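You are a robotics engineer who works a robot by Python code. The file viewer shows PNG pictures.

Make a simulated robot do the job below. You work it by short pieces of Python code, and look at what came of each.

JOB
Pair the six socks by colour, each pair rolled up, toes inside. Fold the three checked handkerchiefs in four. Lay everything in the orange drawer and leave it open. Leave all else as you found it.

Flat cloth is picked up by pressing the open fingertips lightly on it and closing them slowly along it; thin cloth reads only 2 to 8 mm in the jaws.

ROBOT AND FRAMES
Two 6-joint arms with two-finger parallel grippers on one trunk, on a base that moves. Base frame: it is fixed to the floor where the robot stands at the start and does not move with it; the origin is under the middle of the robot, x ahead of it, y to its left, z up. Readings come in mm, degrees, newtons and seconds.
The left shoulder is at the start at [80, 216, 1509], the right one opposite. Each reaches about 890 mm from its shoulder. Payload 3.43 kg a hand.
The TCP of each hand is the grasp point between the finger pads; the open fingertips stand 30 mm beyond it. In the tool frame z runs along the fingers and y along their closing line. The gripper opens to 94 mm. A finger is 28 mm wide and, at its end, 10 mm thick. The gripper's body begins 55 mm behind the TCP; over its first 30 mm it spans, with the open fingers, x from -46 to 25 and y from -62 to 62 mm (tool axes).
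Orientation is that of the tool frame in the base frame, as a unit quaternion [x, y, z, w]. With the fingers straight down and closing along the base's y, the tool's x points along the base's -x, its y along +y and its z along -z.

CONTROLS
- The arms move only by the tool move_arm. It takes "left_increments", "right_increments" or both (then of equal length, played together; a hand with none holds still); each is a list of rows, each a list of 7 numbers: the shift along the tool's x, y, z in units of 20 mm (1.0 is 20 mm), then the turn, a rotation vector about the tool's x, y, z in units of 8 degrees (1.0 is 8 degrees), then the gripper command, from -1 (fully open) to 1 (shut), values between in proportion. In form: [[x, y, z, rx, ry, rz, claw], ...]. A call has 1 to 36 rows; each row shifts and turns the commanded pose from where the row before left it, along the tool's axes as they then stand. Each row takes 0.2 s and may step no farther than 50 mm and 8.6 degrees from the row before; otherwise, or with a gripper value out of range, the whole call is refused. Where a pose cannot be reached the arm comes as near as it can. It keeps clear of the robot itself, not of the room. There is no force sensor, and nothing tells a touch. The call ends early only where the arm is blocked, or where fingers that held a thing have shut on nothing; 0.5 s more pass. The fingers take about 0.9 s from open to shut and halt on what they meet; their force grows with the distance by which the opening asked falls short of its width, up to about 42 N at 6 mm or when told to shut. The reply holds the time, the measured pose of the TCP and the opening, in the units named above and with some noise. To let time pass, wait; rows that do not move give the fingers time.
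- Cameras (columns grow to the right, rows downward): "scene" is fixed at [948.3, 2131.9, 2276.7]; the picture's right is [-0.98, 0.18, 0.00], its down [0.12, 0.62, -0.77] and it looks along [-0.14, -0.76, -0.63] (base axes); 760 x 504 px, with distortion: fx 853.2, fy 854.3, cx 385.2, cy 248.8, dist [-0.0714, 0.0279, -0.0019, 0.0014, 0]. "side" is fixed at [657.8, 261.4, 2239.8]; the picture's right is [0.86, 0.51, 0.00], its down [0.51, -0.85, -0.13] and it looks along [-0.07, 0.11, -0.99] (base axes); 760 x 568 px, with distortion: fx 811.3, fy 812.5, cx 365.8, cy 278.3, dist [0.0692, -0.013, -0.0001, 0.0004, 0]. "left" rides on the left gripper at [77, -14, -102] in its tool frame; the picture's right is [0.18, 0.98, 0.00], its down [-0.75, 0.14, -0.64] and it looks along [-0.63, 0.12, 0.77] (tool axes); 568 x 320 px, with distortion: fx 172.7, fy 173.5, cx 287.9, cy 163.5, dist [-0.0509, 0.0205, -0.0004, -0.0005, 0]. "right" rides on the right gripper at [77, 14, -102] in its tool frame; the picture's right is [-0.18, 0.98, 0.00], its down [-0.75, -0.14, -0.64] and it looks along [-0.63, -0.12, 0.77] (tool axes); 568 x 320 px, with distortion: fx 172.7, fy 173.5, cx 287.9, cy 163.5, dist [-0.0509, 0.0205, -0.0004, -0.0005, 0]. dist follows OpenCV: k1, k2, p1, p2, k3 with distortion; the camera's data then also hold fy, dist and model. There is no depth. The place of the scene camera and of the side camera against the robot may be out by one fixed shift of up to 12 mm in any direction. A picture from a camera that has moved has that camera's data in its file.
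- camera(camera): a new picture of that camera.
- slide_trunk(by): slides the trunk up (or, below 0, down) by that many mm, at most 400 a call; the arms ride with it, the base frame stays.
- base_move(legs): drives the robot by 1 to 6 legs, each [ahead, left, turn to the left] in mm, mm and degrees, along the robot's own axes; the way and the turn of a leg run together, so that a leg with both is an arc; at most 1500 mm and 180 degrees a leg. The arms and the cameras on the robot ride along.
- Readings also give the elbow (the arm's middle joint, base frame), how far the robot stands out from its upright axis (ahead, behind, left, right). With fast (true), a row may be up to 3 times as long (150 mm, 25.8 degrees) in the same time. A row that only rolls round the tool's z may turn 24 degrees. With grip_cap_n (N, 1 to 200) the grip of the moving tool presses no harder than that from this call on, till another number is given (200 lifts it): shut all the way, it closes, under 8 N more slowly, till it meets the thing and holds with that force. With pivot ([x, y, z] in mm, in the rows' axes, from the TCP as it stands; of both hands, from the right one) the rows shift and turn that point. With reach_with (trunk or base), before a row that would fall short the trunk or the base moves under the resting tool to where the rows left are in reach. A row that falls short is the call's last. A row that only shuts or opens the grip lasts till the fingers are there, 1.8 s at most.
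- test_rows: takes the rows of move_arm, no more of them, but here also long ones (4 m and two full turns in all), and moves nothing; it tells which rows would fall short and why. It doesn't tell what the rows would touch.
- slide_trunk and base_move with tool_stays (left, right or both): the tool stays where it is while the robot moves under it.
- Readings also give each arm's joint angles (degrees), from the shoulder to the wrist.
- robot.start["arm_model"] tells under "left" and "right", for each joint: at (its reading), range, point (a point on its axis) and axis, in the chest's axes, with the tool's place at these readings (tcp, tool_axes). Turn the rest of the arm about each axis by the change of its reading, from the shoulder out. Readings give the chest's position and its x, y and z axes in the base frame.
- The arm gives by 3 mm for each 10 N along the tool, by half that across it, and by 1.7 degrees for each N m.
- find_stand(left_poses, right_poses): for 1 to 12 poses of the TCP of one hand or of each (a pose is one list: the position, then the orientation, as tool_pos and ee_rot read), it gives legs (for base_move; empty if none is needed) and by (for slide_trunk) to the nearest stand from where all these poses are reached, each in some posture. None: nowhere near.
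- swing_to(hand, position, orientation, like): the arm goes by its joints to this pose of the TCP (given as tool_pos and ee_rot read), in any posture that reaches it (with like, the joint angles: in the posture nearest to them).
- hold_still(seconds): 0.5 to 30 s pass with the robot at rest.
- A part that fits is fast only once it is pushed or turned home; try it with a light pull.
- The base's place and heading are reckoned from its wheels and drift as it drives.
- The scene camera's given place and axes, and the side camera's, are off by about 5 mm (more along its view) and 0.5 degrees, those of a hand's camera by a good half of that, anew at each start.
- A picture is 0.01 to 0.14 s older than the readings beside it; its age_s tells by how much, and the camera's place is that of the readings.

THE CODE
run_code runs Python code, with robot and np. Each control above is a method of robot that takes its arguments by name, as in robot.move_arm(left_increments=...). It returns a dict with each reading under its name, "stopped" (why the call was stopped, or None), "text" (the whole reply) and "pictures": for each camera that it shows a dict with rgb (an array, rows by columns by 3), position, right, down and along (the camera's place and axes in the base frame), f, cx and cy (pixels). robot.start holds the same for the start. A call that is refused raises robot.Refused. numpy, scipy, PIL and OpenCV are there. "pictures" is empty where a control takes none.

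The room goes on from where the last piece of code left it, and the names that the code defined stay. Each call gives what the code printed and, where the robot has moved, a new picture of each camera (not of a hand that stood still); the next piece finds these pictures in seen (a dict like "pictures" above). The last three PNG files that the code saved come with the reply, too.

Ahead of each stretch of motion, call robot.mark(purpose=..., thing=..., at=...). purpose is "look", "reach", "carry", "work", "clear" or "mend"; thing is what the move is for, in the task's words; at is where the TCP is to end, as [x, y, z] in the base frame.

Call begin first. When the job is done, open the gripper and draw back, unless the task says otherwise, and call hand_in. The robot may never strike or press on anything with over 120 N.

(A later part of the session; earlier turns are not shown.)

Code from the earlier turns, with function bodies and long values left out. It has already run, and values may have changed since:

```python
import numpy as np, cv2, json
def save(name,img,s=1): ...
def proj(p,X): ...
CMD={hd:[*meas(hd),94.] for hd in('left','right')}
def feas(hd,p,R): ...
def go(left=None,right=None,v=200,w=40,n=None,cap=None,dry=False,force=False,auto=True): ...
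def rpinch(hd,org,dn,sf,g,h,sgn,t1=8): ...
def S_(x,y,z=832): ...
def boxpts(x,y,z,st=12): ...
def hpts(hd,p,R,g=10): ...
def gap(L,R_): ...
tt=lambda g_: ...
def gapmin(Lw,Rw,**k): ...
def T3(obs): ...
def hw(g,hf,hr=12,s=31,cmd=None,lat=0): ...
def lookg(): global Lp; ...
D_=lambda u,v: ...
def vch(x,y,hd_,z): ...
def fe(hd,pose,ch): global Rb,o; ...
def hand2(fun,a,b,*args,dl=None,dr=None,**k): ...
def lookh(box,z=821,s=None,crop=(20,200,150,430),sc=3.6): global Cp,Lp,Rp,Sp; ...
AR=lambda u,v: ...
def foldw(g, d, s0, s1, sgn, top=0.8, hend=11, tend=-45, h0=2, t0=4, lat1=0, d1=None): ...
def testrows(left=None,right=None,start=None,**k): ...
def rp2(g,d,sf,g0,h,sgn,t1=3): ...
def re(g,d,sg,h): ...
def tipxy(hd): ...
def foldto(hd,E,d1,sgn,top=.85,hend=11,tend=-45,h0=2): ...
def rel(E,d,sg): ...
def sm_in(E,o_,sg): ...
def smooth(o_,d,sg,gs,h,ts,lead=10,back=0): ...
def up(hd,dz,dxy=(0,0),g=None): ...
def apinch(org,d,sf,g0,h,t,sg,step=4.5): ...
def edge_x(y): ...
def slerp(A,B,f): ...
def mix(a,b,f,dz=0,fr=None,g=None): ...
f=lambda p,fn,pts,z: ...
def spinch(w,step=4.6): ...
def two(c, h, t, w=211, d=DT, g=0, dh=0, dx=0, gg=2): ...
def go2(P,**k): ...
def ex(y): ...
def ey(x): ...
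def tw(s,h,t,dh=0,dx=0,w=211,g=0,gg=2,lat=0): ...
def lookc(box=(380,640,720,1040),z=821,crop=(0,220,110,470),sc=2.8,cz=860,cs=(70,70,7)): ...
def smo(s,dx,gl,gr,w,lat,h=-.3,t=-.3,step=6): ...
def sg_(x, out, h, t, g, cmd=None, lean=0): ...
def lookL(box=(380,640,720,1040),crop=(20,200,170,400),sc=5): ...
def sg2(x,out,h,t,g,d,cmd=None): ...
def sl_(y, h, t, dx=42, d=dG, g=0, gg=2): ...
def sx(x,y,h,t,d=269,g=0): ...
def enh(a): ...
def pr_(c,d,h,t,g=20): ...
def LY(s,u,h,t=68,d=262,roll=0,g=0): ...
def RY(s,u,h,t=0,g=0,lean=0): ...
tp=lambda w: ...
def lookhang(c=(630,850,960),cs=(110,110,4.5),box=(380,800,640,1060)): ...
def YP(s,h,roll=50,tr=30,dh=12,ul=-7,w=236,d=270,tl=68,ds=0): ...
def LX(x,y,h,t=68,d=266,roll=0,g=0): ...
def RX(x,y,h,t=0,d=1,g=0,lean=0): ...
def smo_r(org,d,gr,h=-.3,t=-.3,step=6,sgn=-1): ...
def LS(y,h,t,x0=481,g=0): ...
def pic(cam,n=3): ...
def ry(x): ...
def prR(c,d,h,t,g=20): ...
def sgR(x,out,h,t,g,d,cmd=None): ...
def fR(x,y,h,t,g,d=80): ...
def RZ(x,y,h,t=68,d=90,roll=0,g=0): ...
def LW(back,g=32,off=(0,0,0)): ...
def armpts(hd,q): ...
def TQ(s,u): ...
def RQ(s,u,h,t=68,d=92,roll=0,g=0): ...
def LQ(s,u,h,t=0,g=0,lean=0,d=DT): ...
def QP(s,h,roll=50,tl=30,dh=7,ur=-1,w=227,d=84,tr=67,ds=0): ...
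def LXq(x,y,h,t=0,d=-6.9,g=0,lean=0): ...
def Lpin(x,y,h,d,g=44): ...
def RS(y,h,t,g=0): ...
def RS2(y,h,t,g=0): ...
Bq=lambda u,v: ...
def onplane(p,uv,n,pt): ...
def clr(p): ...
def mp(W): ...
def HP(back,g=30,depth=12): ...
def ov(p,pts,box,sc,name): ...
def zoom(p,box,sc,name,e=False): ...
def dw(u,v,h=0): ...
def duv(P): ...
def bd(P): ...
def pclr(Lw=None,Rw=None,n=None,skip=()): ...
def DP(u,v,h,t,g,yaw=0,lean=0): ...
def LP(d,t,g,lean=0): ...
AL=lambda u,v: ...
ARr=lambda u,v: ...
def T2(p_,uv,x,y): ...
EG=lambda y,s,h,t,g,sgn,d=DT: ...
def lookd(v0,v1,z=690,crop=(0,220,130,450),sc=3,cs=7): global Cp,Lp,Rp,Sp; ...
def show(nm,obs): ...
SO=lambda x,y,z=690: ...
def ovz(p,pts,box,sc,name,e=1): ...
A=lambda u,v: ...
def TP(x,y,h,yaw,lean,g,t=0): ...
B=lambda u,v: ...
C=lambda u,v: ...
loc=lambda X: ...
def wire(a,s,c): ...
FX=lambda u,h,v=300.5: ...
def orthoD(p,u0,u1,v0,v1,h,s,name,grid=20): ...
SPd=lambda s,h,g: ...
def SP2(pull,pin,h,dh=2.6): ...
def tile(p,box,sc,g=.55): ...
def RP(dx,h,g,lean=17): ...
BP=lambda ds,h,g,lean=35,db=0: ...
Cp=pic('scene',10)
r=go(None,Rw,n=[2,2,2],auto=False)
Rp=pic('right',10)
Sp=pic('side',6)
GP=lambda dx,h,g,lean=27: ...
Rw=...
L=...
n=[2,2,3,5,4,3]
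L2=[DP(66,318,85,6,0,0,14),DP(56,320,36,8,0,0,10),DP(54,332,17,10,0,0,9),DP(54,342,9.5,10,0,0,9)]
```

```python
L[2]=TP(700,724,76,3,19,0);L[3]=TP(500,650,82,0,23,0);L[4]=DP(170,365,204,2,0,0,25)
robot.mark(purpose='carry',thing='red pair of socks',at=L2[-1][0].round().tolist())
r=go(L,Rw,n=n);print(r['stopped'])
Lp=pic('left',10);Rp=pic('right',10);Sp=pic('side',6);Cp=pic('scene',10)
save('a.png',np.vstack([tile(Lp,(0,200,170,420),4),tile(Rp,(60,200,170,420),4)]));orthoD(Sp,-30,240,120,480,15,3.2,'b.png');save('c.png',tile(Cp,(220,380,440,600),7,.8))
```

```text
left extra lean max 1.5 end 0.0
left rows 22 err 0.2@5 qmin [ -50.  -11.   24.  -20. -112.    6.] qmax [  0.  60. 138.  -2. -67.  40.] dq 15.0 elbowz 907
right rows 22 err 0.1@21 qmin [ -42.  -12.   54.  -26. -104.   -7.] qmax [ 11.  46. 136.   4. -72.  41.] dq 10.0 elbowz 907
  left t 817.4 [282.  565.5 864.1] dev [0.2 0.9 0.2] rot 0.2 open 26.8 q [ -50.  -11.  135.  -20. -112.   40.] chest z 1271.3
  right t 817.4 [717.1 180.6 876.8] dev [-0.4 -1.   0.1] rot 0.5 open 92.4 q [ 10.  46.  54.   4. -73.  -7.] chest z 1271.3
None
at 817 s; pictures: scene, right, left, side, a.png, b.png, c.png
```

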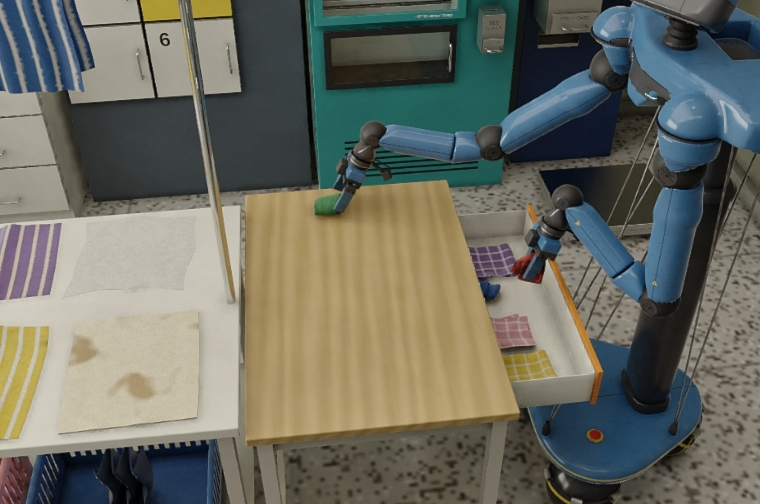

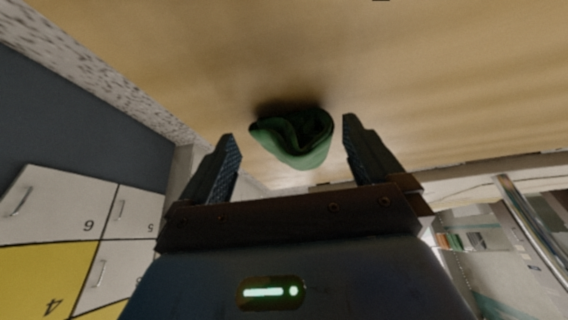

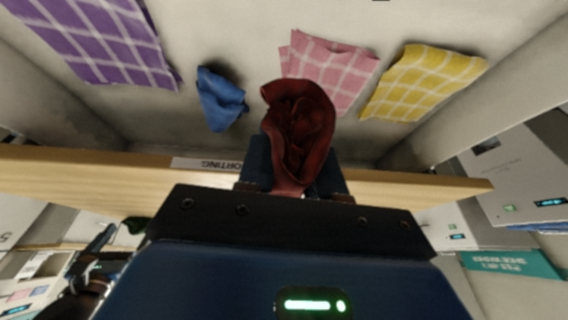

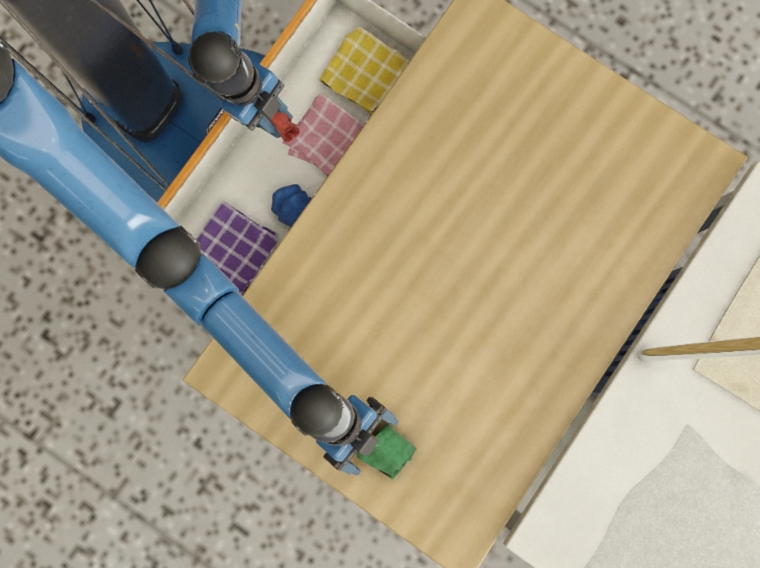

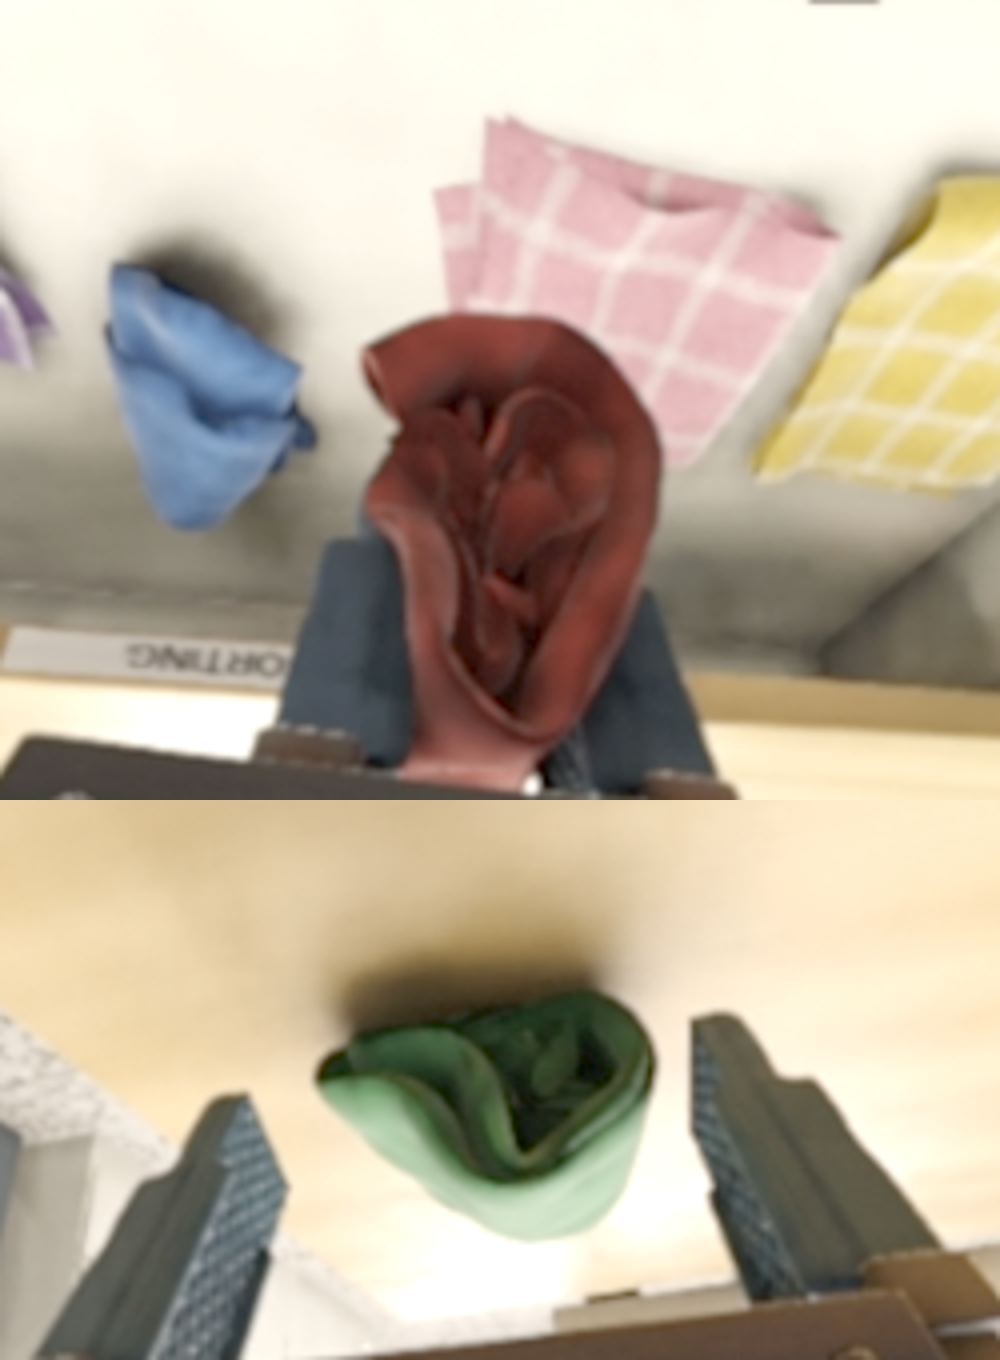

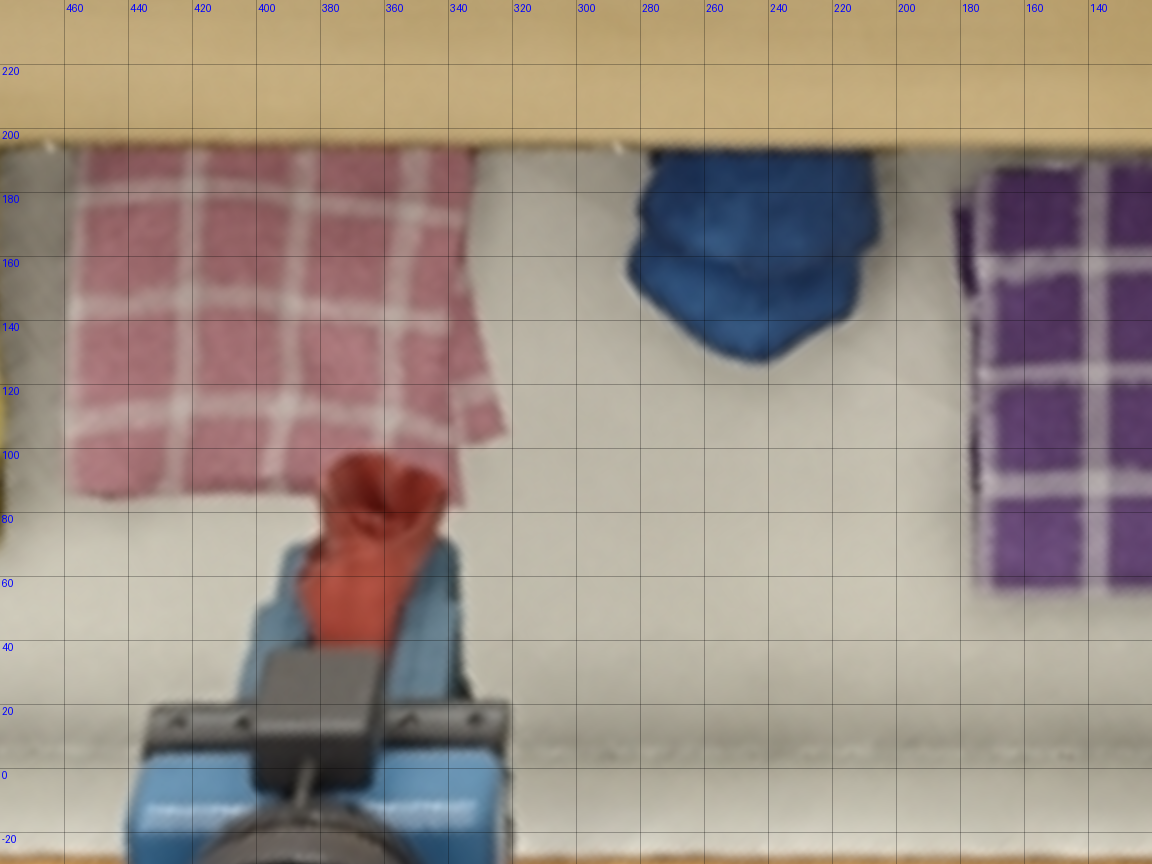

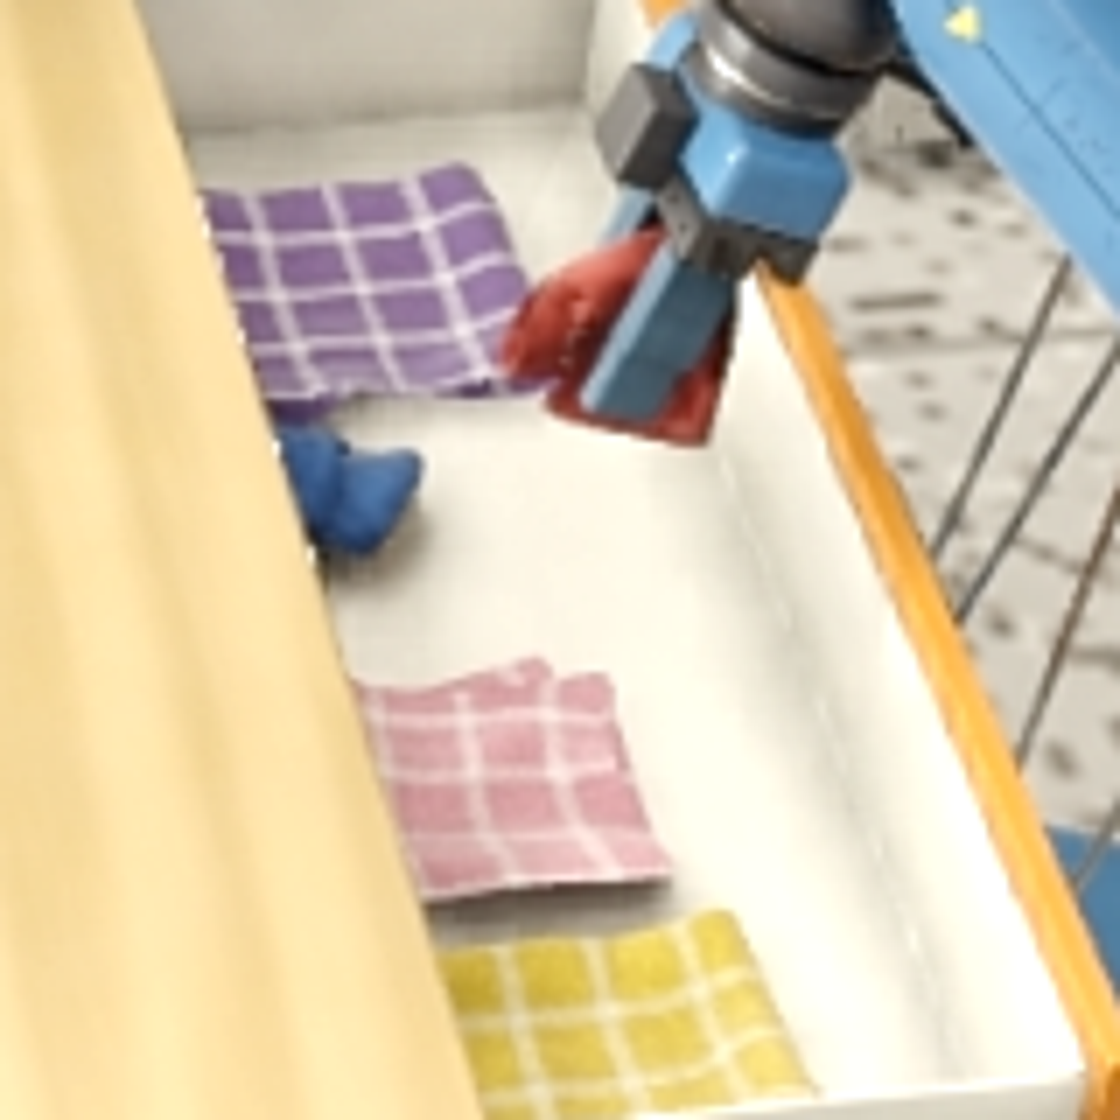

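```python
L2=[DP(68,326,85,5,0,0,14),DP(57,328,38,6,0,0,11),DP(55,335,19,8,0,0,10),DP(55,342,10,8,0,0,10)]
Rw=[GP(-22,24,94),GP(-10,14,94),GP(-3,9,94),GP(0,7.5,94)]
pclr(L2,Rw,[2,2,2,2])
r=go(L2,Rw,n=[2,2,2,2],auto=False);print(r['stopped'])
Lp=pic('left',8);Rp=pic('right',8);Cp=pic('scene',6)
save('a.png',np.vstack([tile(Lp,(20,200,170,420),4),tile(Rp,(60,200,170,420),4)]));save('c.png',tile(Cp,(220,380,440,600),7,.8))
```

```text
left {'front': (10, 7), 'rwall': (259, 3), 'lwall': (241, 7), 'top': (122, 0), 'apron': (140, 0), 'floor': (6, 7), 'handle': (52, 7)}
right {'front': (425, 0), 'rwall': (117, 7), 'lwall': (616, 0), 'top': (1, 7), 'apron': (190, 0), 'floor': (154, 5), 'handle': (532, 0)}
left rows 8 err 0.2@4 qmin [ -53.  -15.  114.  -17. -111.   42.] qmax [-51. -12. 131. -13. -99.  49.] dq 6.0 elbowz 909
right rows 8 err 0.3@1 qmin [ 10.  46.  30.   3. -72.  -8.] qmax [ 10.  56.  52.   3. -59.  -7.] dq 5.0 elbowz 1048
  left t 819.4 [247.4 572.3 725.1] dev [-0.3  0.8 -0.2] rot 0.2 open 26.8 q [-51. -15. 114. -13. -98.  48.] chest z 1271.3
  right t 819.4 [747.  177.6 854.7] dev [-0.5 -1.3  0.5] rot 0.5 open 92.4 q [ 10.  56.  30.   4. -59.  -8.] chest z 1271.3
None
at 819 s; pictures: scene, right, left, side, a.png, c.png
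```

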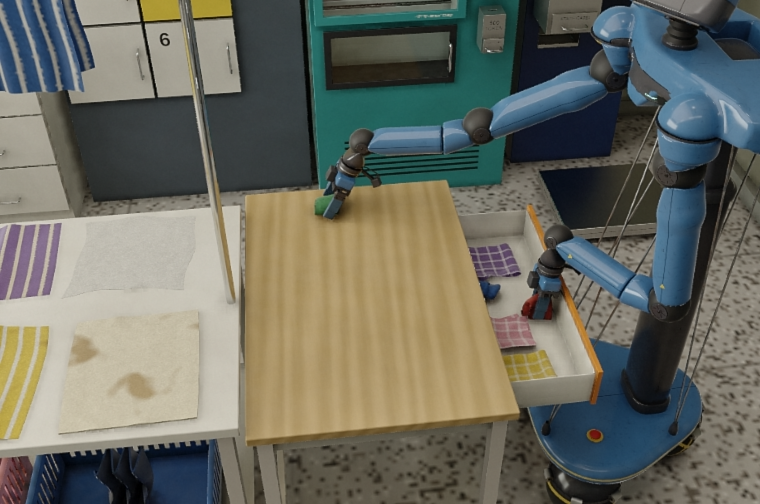

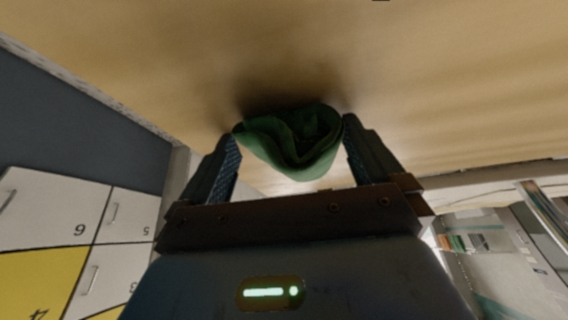

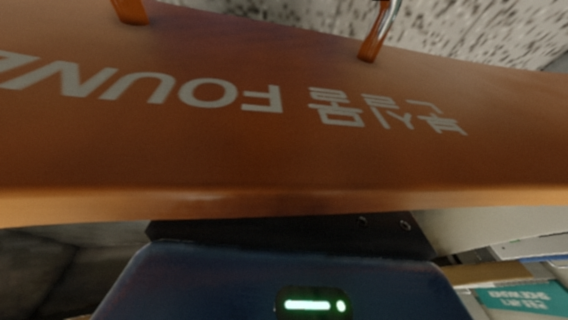

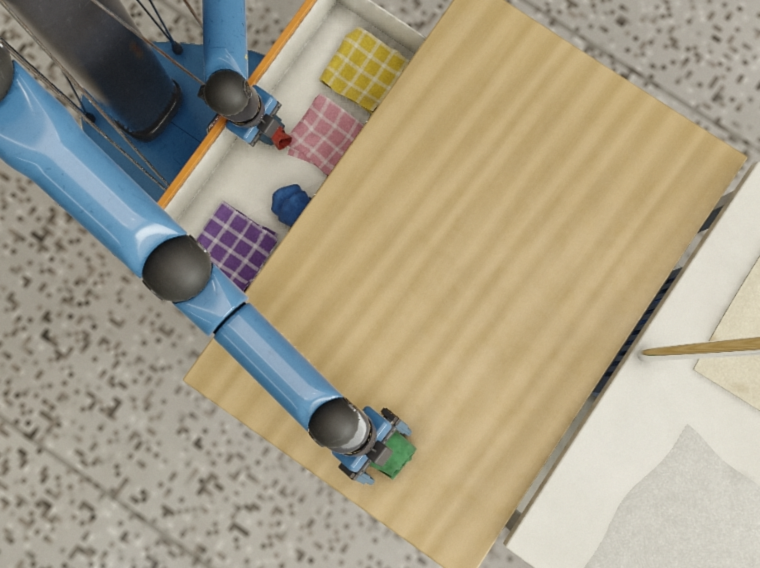

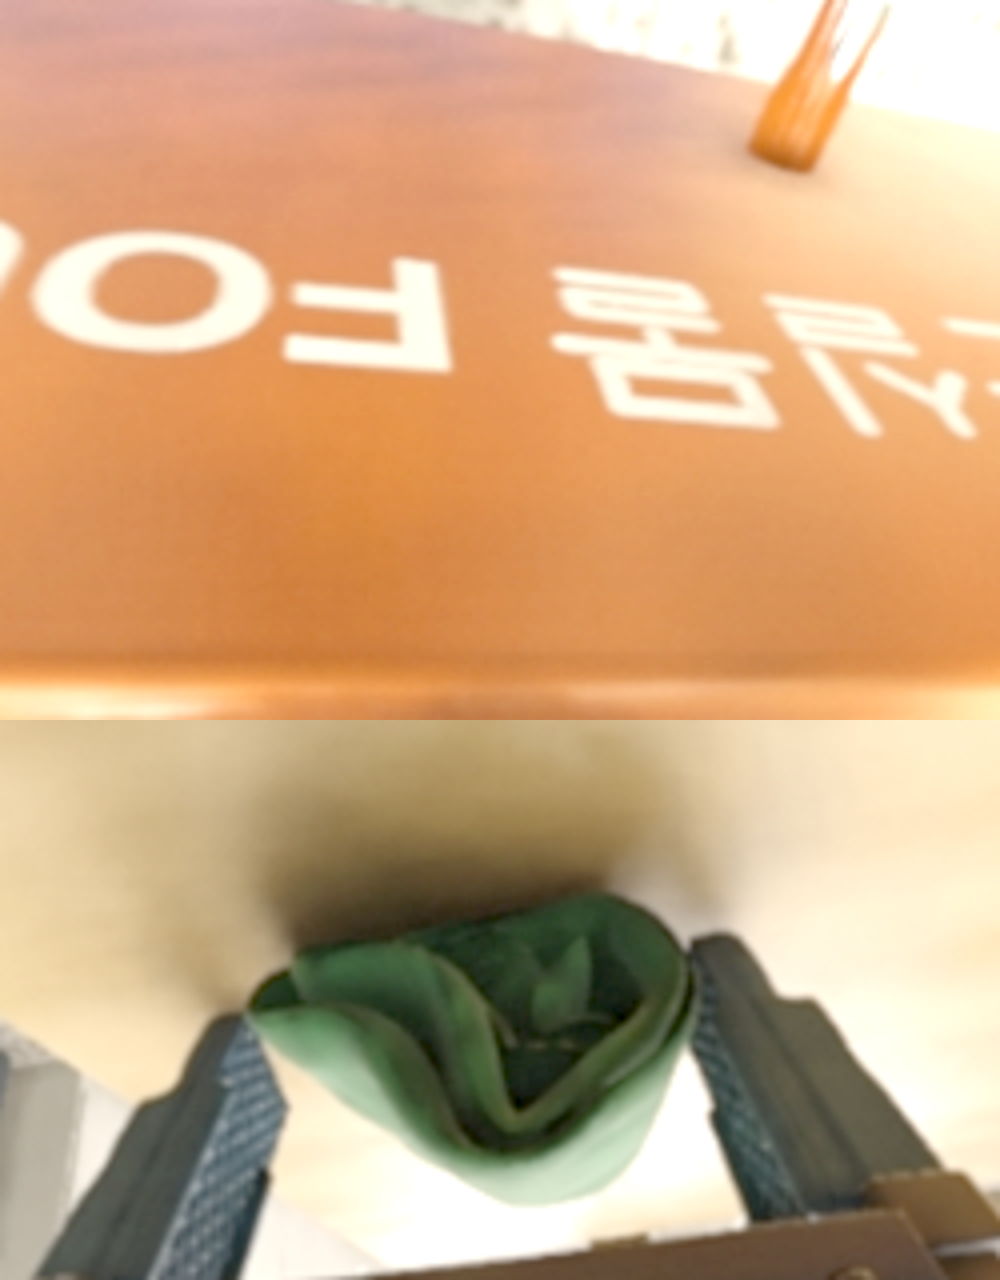

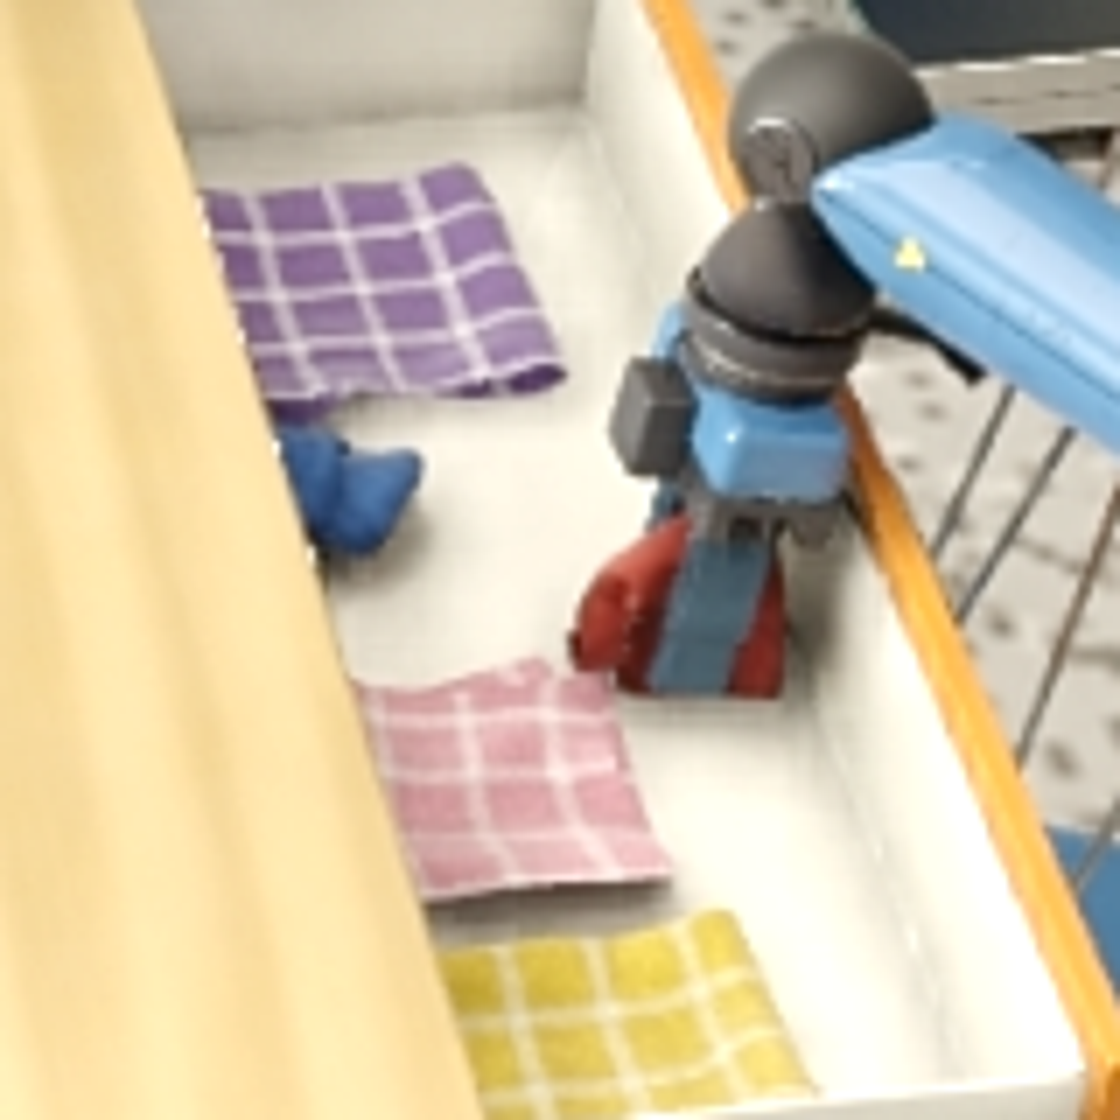

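```python
CMD['left'][2]=27;CMD['right'][2]=0
L=[DP(55,342,11,8,46,0,10),DP(55,341,15,7,68,0,10),DP(56,340,22,4,92,0,10),DP(60,340,70,1,94,0,11),DP(85,375,140,0,94,0,19)]
n=[2,2,2,3,3]
pclr(L,None,n);testrows(L,[up('right',0,g=0)]*5,n=n)
robot.mark(purpose='clear',thing='red pair of socks',at=L[-1][0].round().tolist())
r=go(L,[up('right',0,g=0)]*5,n=n);print(r['stopped'])
Lp=pic('left',8);Rp=pic('right',8);Cp=pic('scene',6);Sp=pic('side',6)
save('a.png',np.vstack([tile(Lp,(0,180,150,400),4),tile(Rp,(60,200,170,420),4)]));save('c.png',tile(Cp,(220,380,440,600),7,.8));orthoD(Sp,-30,240,120,480,15,3.2,'b.png')
```

```text
left {'front': (10, 0), 'rwall': (265, 0), 'lwall': (204, 11), 'top': (121, 11), 'apron': (142, 11), 'floor': (4, 0), 'handle': (52, 0)}
12 every row is in reach
left rows 12 err 0.2@6 qmin [ -51.  -19.  114.  -13. -107.   35.] qmax [-41. -15. 140.  -9. -97.  48.] dq 5.0 elbowz 912
right rows 12 err 0.0@0 qmin [ 10.  56.  30.   3. -59.  -8.] qmax [ 10.  56.  30.   3. -59.  -8.] dq 0.0 elbowz 1098
  left t 827.3 [275.3 609.  854.8] dev [0.1 2.  0.4] rot 0.3 open 91.8 q [ -40.  -19.  140.  -12. -106.   35.] chest z 1271.3
  right t 827.3 [747.2 177.7 854.6] dev [-0.3 -1.2  0.4] rot 0.4 open 30.6 q [ 10.  56.  30.   4. -59.  -8.] chest z 1271.3
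None
at 827 s; pictures: scene, right, left, side, a.png, c.png, b.png
```

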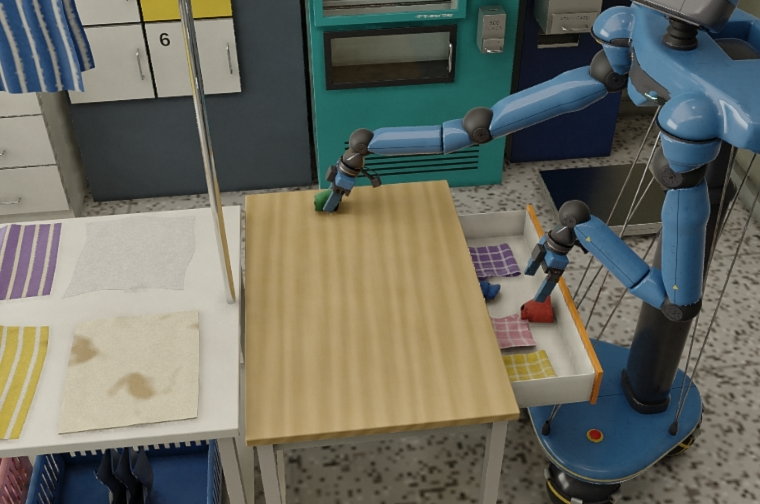

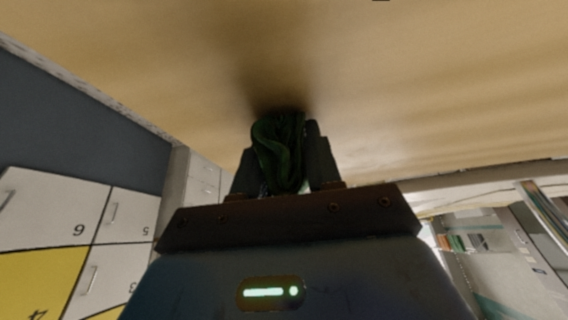

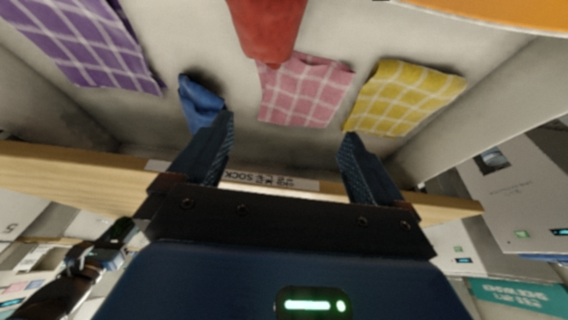

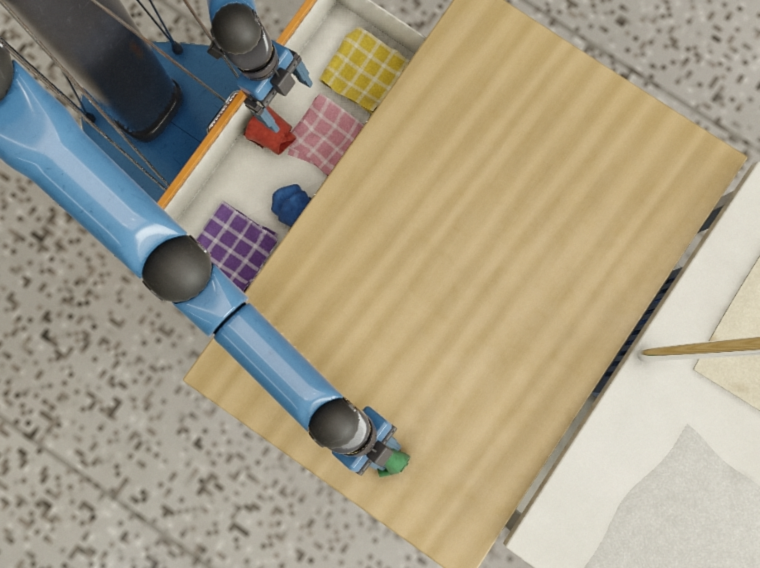

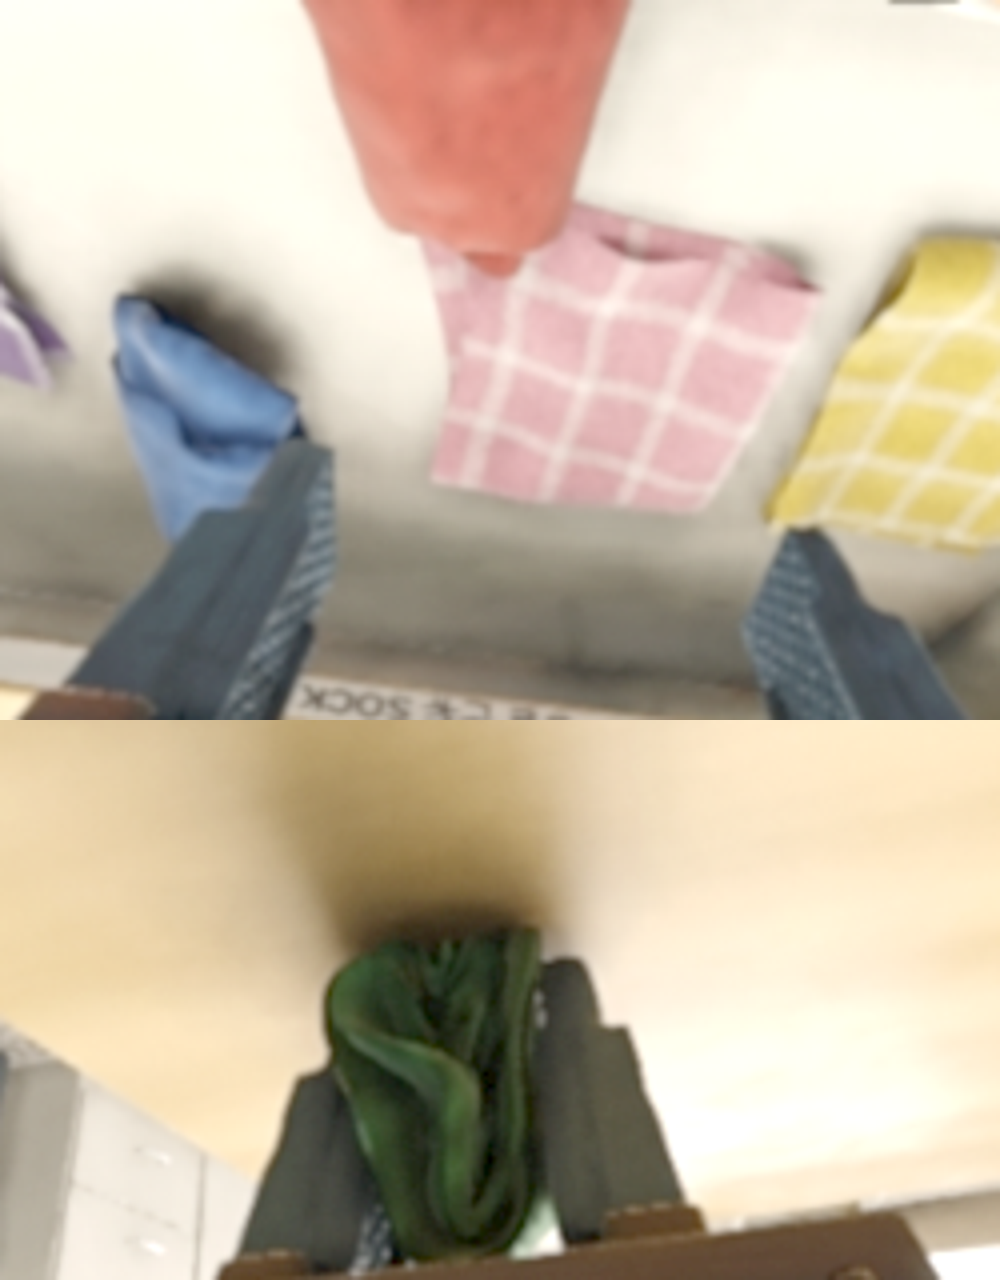

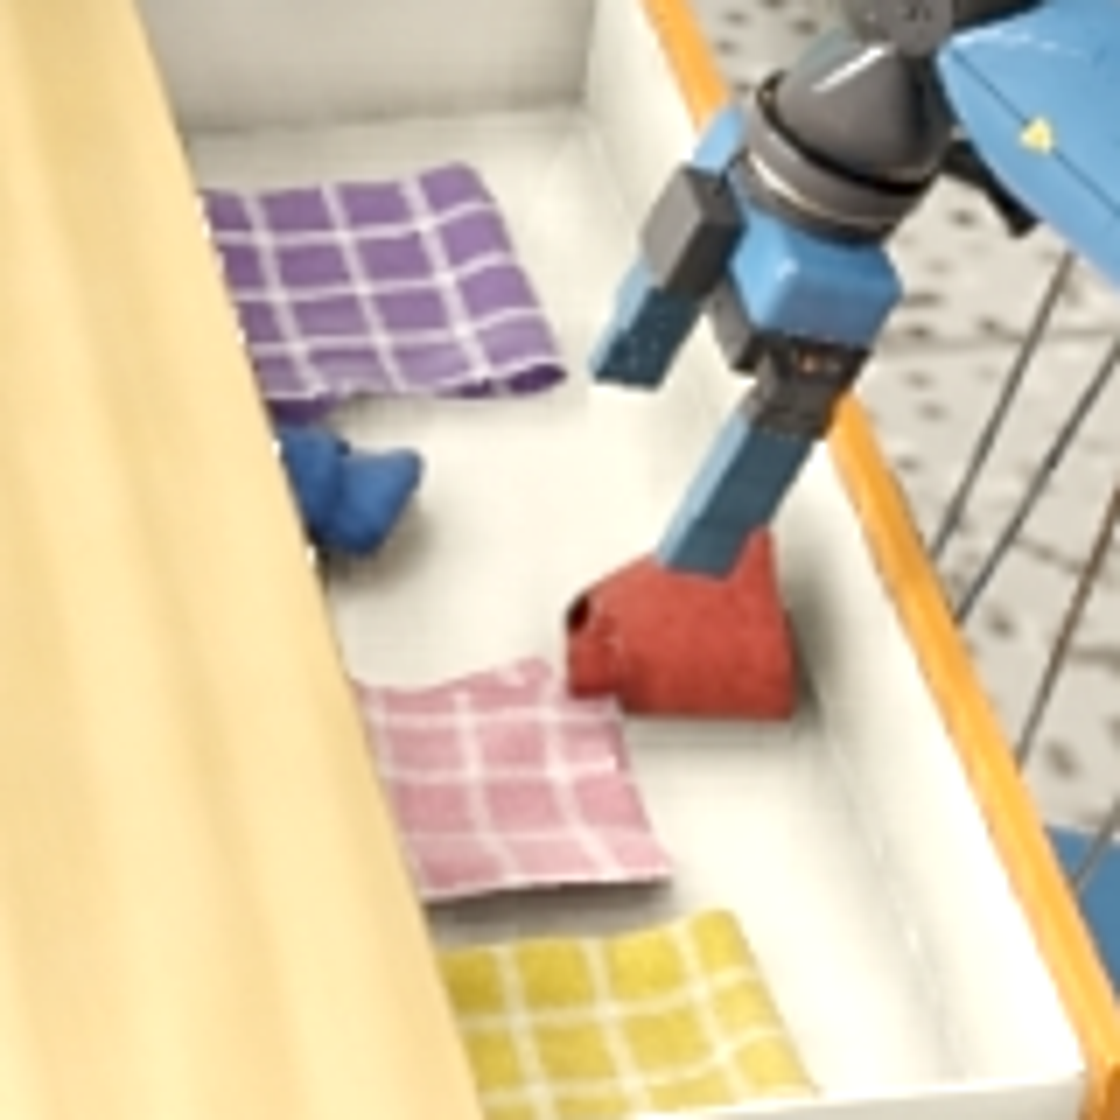

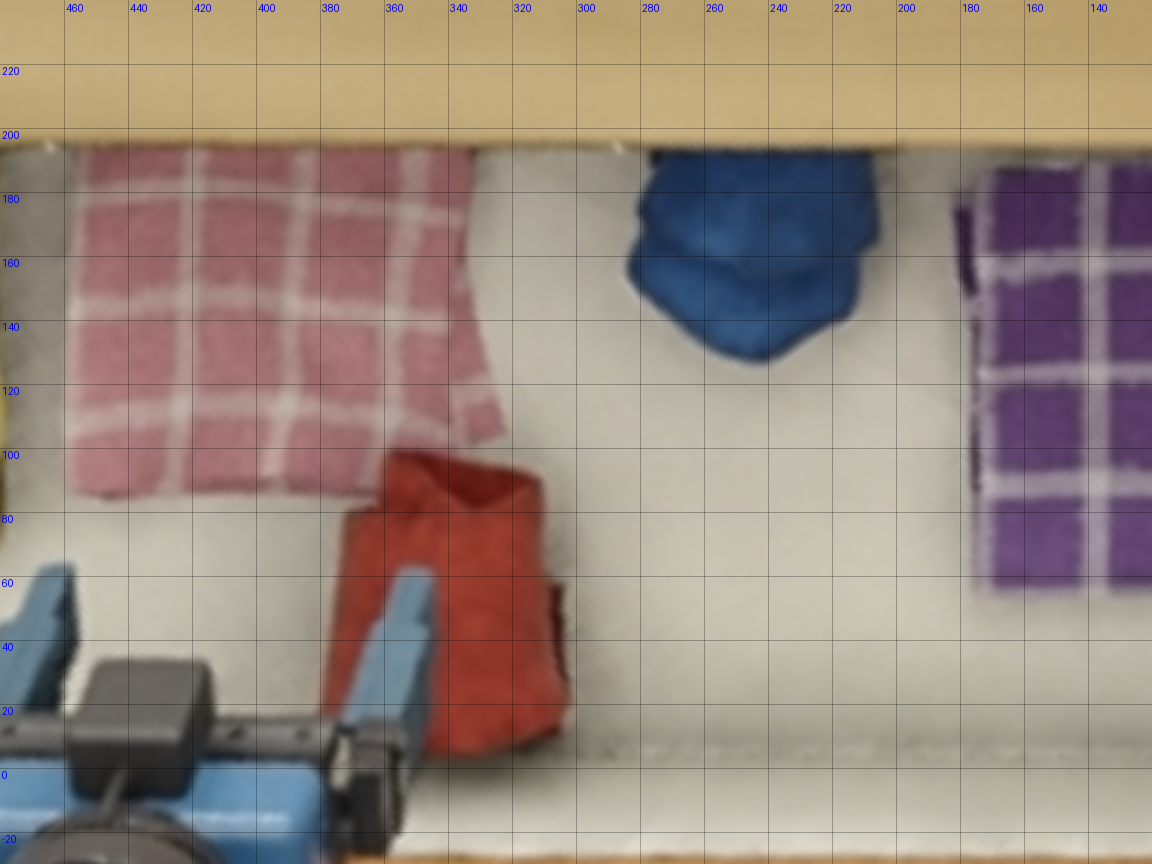

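```python
LH=TP(400,800,130,0,32,92);l0=tuple(CMD['left'])
L=[mix(l0,LH,.2,14),mix(l0,LH,.55,18),LH,LH,LH]
Rw=[GP(-4,28,0),TP(700,190,76,-5,27,0),TP(520,290,82,-3,27,0),DP(180,195,204,0,0,0,27),DP(105,226,150,2,0,0,23)]
n=[2,3,5,5,3]
pclr(L,Rw,n);testrows(L,Rw,n=n);go(L,Rw,n=n,dry=True);print(gapmin(L,Rw,n=n))
R2=[DP(82,226,85,4,0,0,18),DP(72,228,40,6,0,0,16),DP(70,234,21,8,0,0,15),DP(70,240,11,8,0,0,15)]
testrows(L+[LH]*4,Rw+R2,n=n+[2,2,2,2]);pclr(None,Rw+R2,n+[2,2,2,2])
```

```text
left {'front': (91, 0), 'rwall': (336, 0), 'lwall': (154, 6), 'top': (110, 2), 'apron': (137, 1), 'floor': (150, 0), 'handle': (147, 0)}
right {'front': (100, 19), 'rwall': (118, 7), 'lwall': (370, 19), 'top': (8, 0), 'apron': (94, 14), 'floor': (144, 19), 'handle': (154, 19)}
23 left hand would fall short: row 12, 13 (row 12: the arm would meet the robot's body; short by 4.0 mm and 0.0 degrees; no clear posture reaches the last pose from here; it does with the base 0.0 mm ahead and 100.0 to the left; it does with the tool turned by [5.0, -1.0, 14.0] degrees about the base axes; with reach_with the robot looks for a place from which the rows are in reach)
left extra lean max 39.0 end 37.5
left rows 23 err 0.2@12 qmin [-44. -45. 142. -24. -95. -20.] qmax [ 17. -25. 147.  15. -37.  46.] dq 13.0 elbowz 927
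right rows 23 err 0.1@5 qmin [ -40.  -18.   31.  -14. -109.   -8.] qmax [ 10.  55. 141.   4. -60.  36.] dq 11.0 elbowz 907
[459. 465. 468. 467. 464. 459. 452. 442. 427. 409. 385. 359. 332. 305. 280. 258. 240. 227. 217. 214.]
31 left hand would fall short: row 12, 13 (row 12: the arm would meet the robot's body; short by 5.0 mm and 0.0 degrees; no clear posture reaches the last pose from here; it does with the base 0.0 mm ahead and 100.0 to the left; it does with the tool turned by [5.0, -1.0, 14.0] degrees about the base axes; with reach_with the robot looks for a place from which the rows are in reach)
right {'front': (3, 27), 'rwall': (118, 7), 'lwall': (342, 27), 'top': (8, 0), 'apron': (94, 14), 'floor': (6, 27), 'handle': (63, 27)}
at 827 s; pictures: scene, side
```

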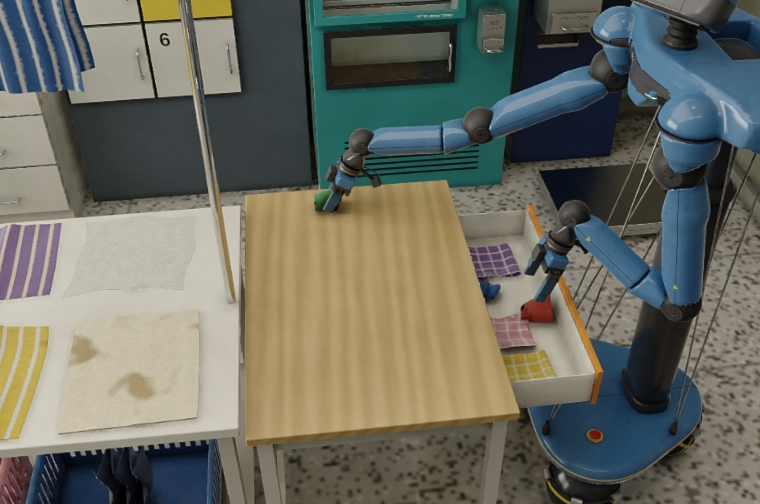

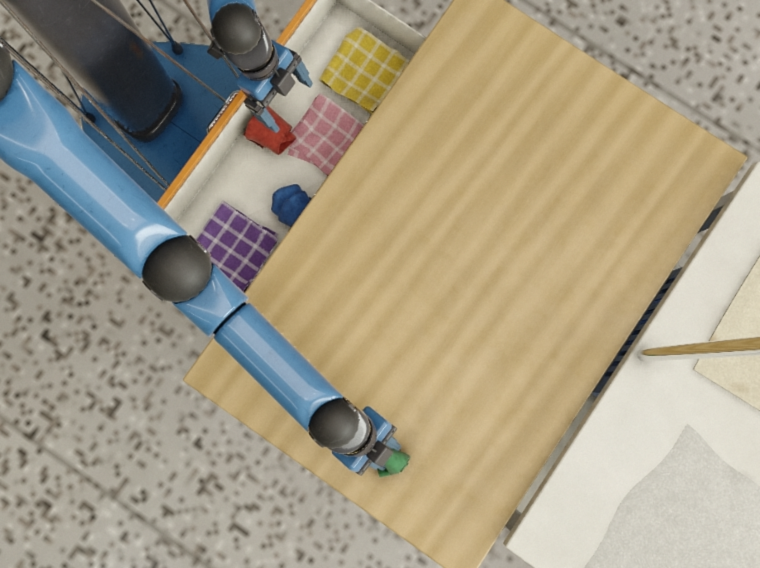

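```python
for ln in(10,12,14,16):print(ln,[(u,round(bd(hpts('right',*DP(u,240,11,8,60,0,ln)))['front'],1)) for u in(54,58,62,66,70)])
LH=TP(520,770,100,0,30,92)
L=[mix(l0,LH,.15,14),mix(l0,LH,.5,18),LH,LH,LH]
R2=[DP(80,226,85,4,0,0,17),DP(64,228,42,6,0,0,14),DP(61,234,22,8,0,0,13),DP(61,240,11,8,0,0,13)]
pclr(L,Rw,n);go(L,Rw,n=n,dry=True);print(gapmin(L,Rw,n=n))
testrows(L+[LH]*4,Rw+R2,n=n+[2,2,2,2]);pclr(None,Rw+R2,n+[2,2,2,2])
```

```text
10 [(54, np.float64(10.9)), (58, np.float64(11.1)), (62, np.float64(9.7)), (66, np.float64(9.6)), (70, np.float64(8.5))]
12 [(54, np.float64(7.4)), (58, np.float64(10.8)), (62, np.float64(8.5)), (66, np.float64(6.8)), (70, np.float64(6.7))]
14 [(54, np.float64(4.0)), (58, np.float64(6.7)), (62, np.float64(9.5)), (66, np.float64(6.0)), (70, np.float64(3.8))]
16 [(54, np.float64(0.6)), (58, np.float64(2.7)), (62, np.float64(6.0)), (66, np.float64(8.1)), (70, np.float64(4.2))]
left {'front': (93, 0), 'rwall': (330, 0), 'lwall': (137, 8), 'top': (72, 5), 'apron': (97, 5), 'floor': (146, 0), 'handle': (147, 0)}
right {'front': (100, 19), 'rwall': (118, 7), 'lwall': (370, 19), 'top': (8, 0), 'apron': (94, 14), 'floor': (144, 19), 'handle': (154, 19)}
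left rows 20 err 0.1@10 qmin [ -38.  -17.  126.  -12. -111.   -2.] qmax [   5.   10.  142.    1. -106.   32.] dq 7.0 elbowz 907
right rows 20 err 0.1@3 qmin [ -40.  -18.   33.  -14. -109.   -7.] qmax [ 10.  55. 141.   4. -61.  36.] dq 12.0 elbowz 907
[438. 434. 427. 417. 411. 407. 394. 384. 376. 367. 351. 331. 308. 285. 263. 245. 233. 231. 233. 233.]
28 every row is in reach
right {'front': (10, 27), 'rwall': (118, 7), 'lwall': (342, 27), 'top': (8, 0), 'apron': (94, 14), 'floor': (6, 27), 'handle': (60, 27)}
at 827 s; pictures: scene, side
```

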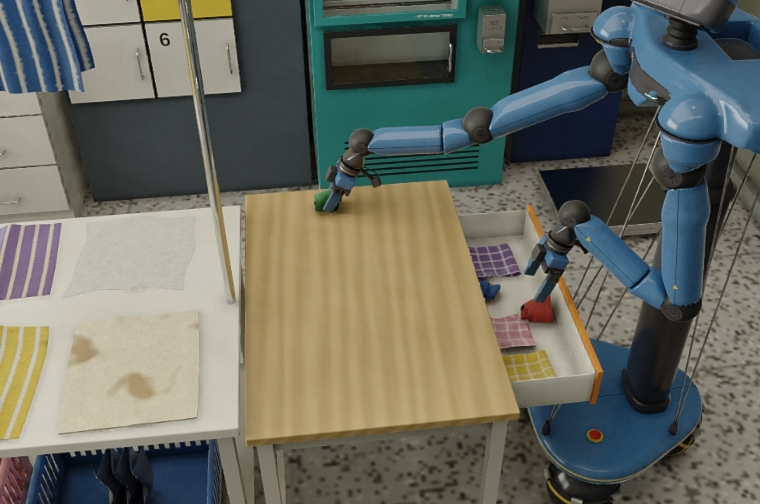

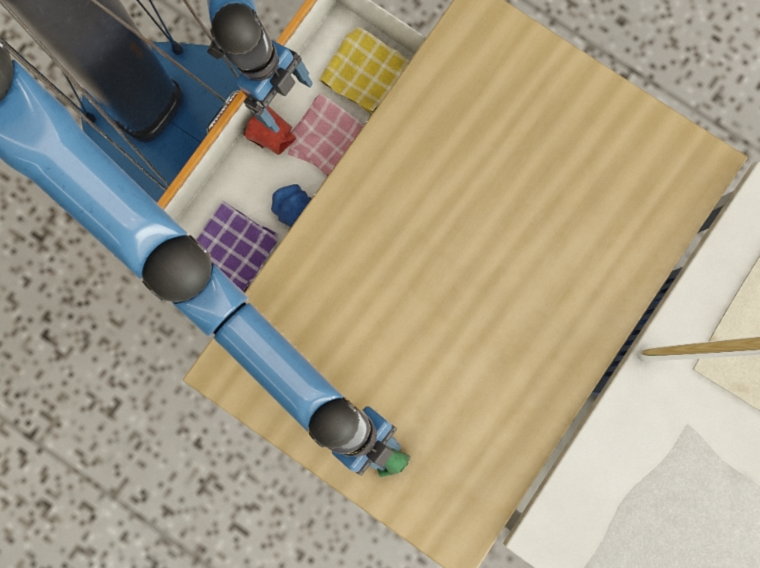

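```python
robot.mark(purpose='carry',thing='green pair of socks',at=R2[-1][0].round().tolist())
r=go(L,Rw,n=n);print(r['stopped'])
Lp=pic('left',8);Rp=pic('right',14);Sp=pic('side',6);Cp=pic('scene',10)
save('a.png',tile(Rp,(50,210,200,360),7,.45));orthoD(Sp,-30,240,120,480,15,3.2,'b.png');u,v=proj(Cp,tp(CMD['right'])).astype(int);save('c.png',tile(Cp,(v-45,v+45,u-45,u+45),11,.7))
```

```text
left rows 20 err 0.1@10 qmin [ -38.  -17.  126.  -12. -111.   -2.] qmax [   5.   10.  142.    1. -106.   32.] dq 7.0 elbowz 907
right rows 20 err 0.1@3 qmin [ -40.  -18.   33.  -14. -109.   -7.] qmax [ 10.  55. 141.   4. -61.  36.] dq 12.0 elbowz 907
  left t 831.8 [505.2 771.6 945.8] dev [ 0.2  1.6 -0.2] rot 0.1 open 91.8 q [   5.   10.  126.    1. -106.   -2.] chest z 1271.3
  right t 831.8 [283.8 455.5 863.4] dev [-0.8 -0.8 -0.2] rot 0.3 open 25.1 q [ -40.  -18.  140.  -14. -102.   36.] chest z 1271.3
None
at 832 s; pictures: scene, right, left, side, a.png, b.png, c.png
```

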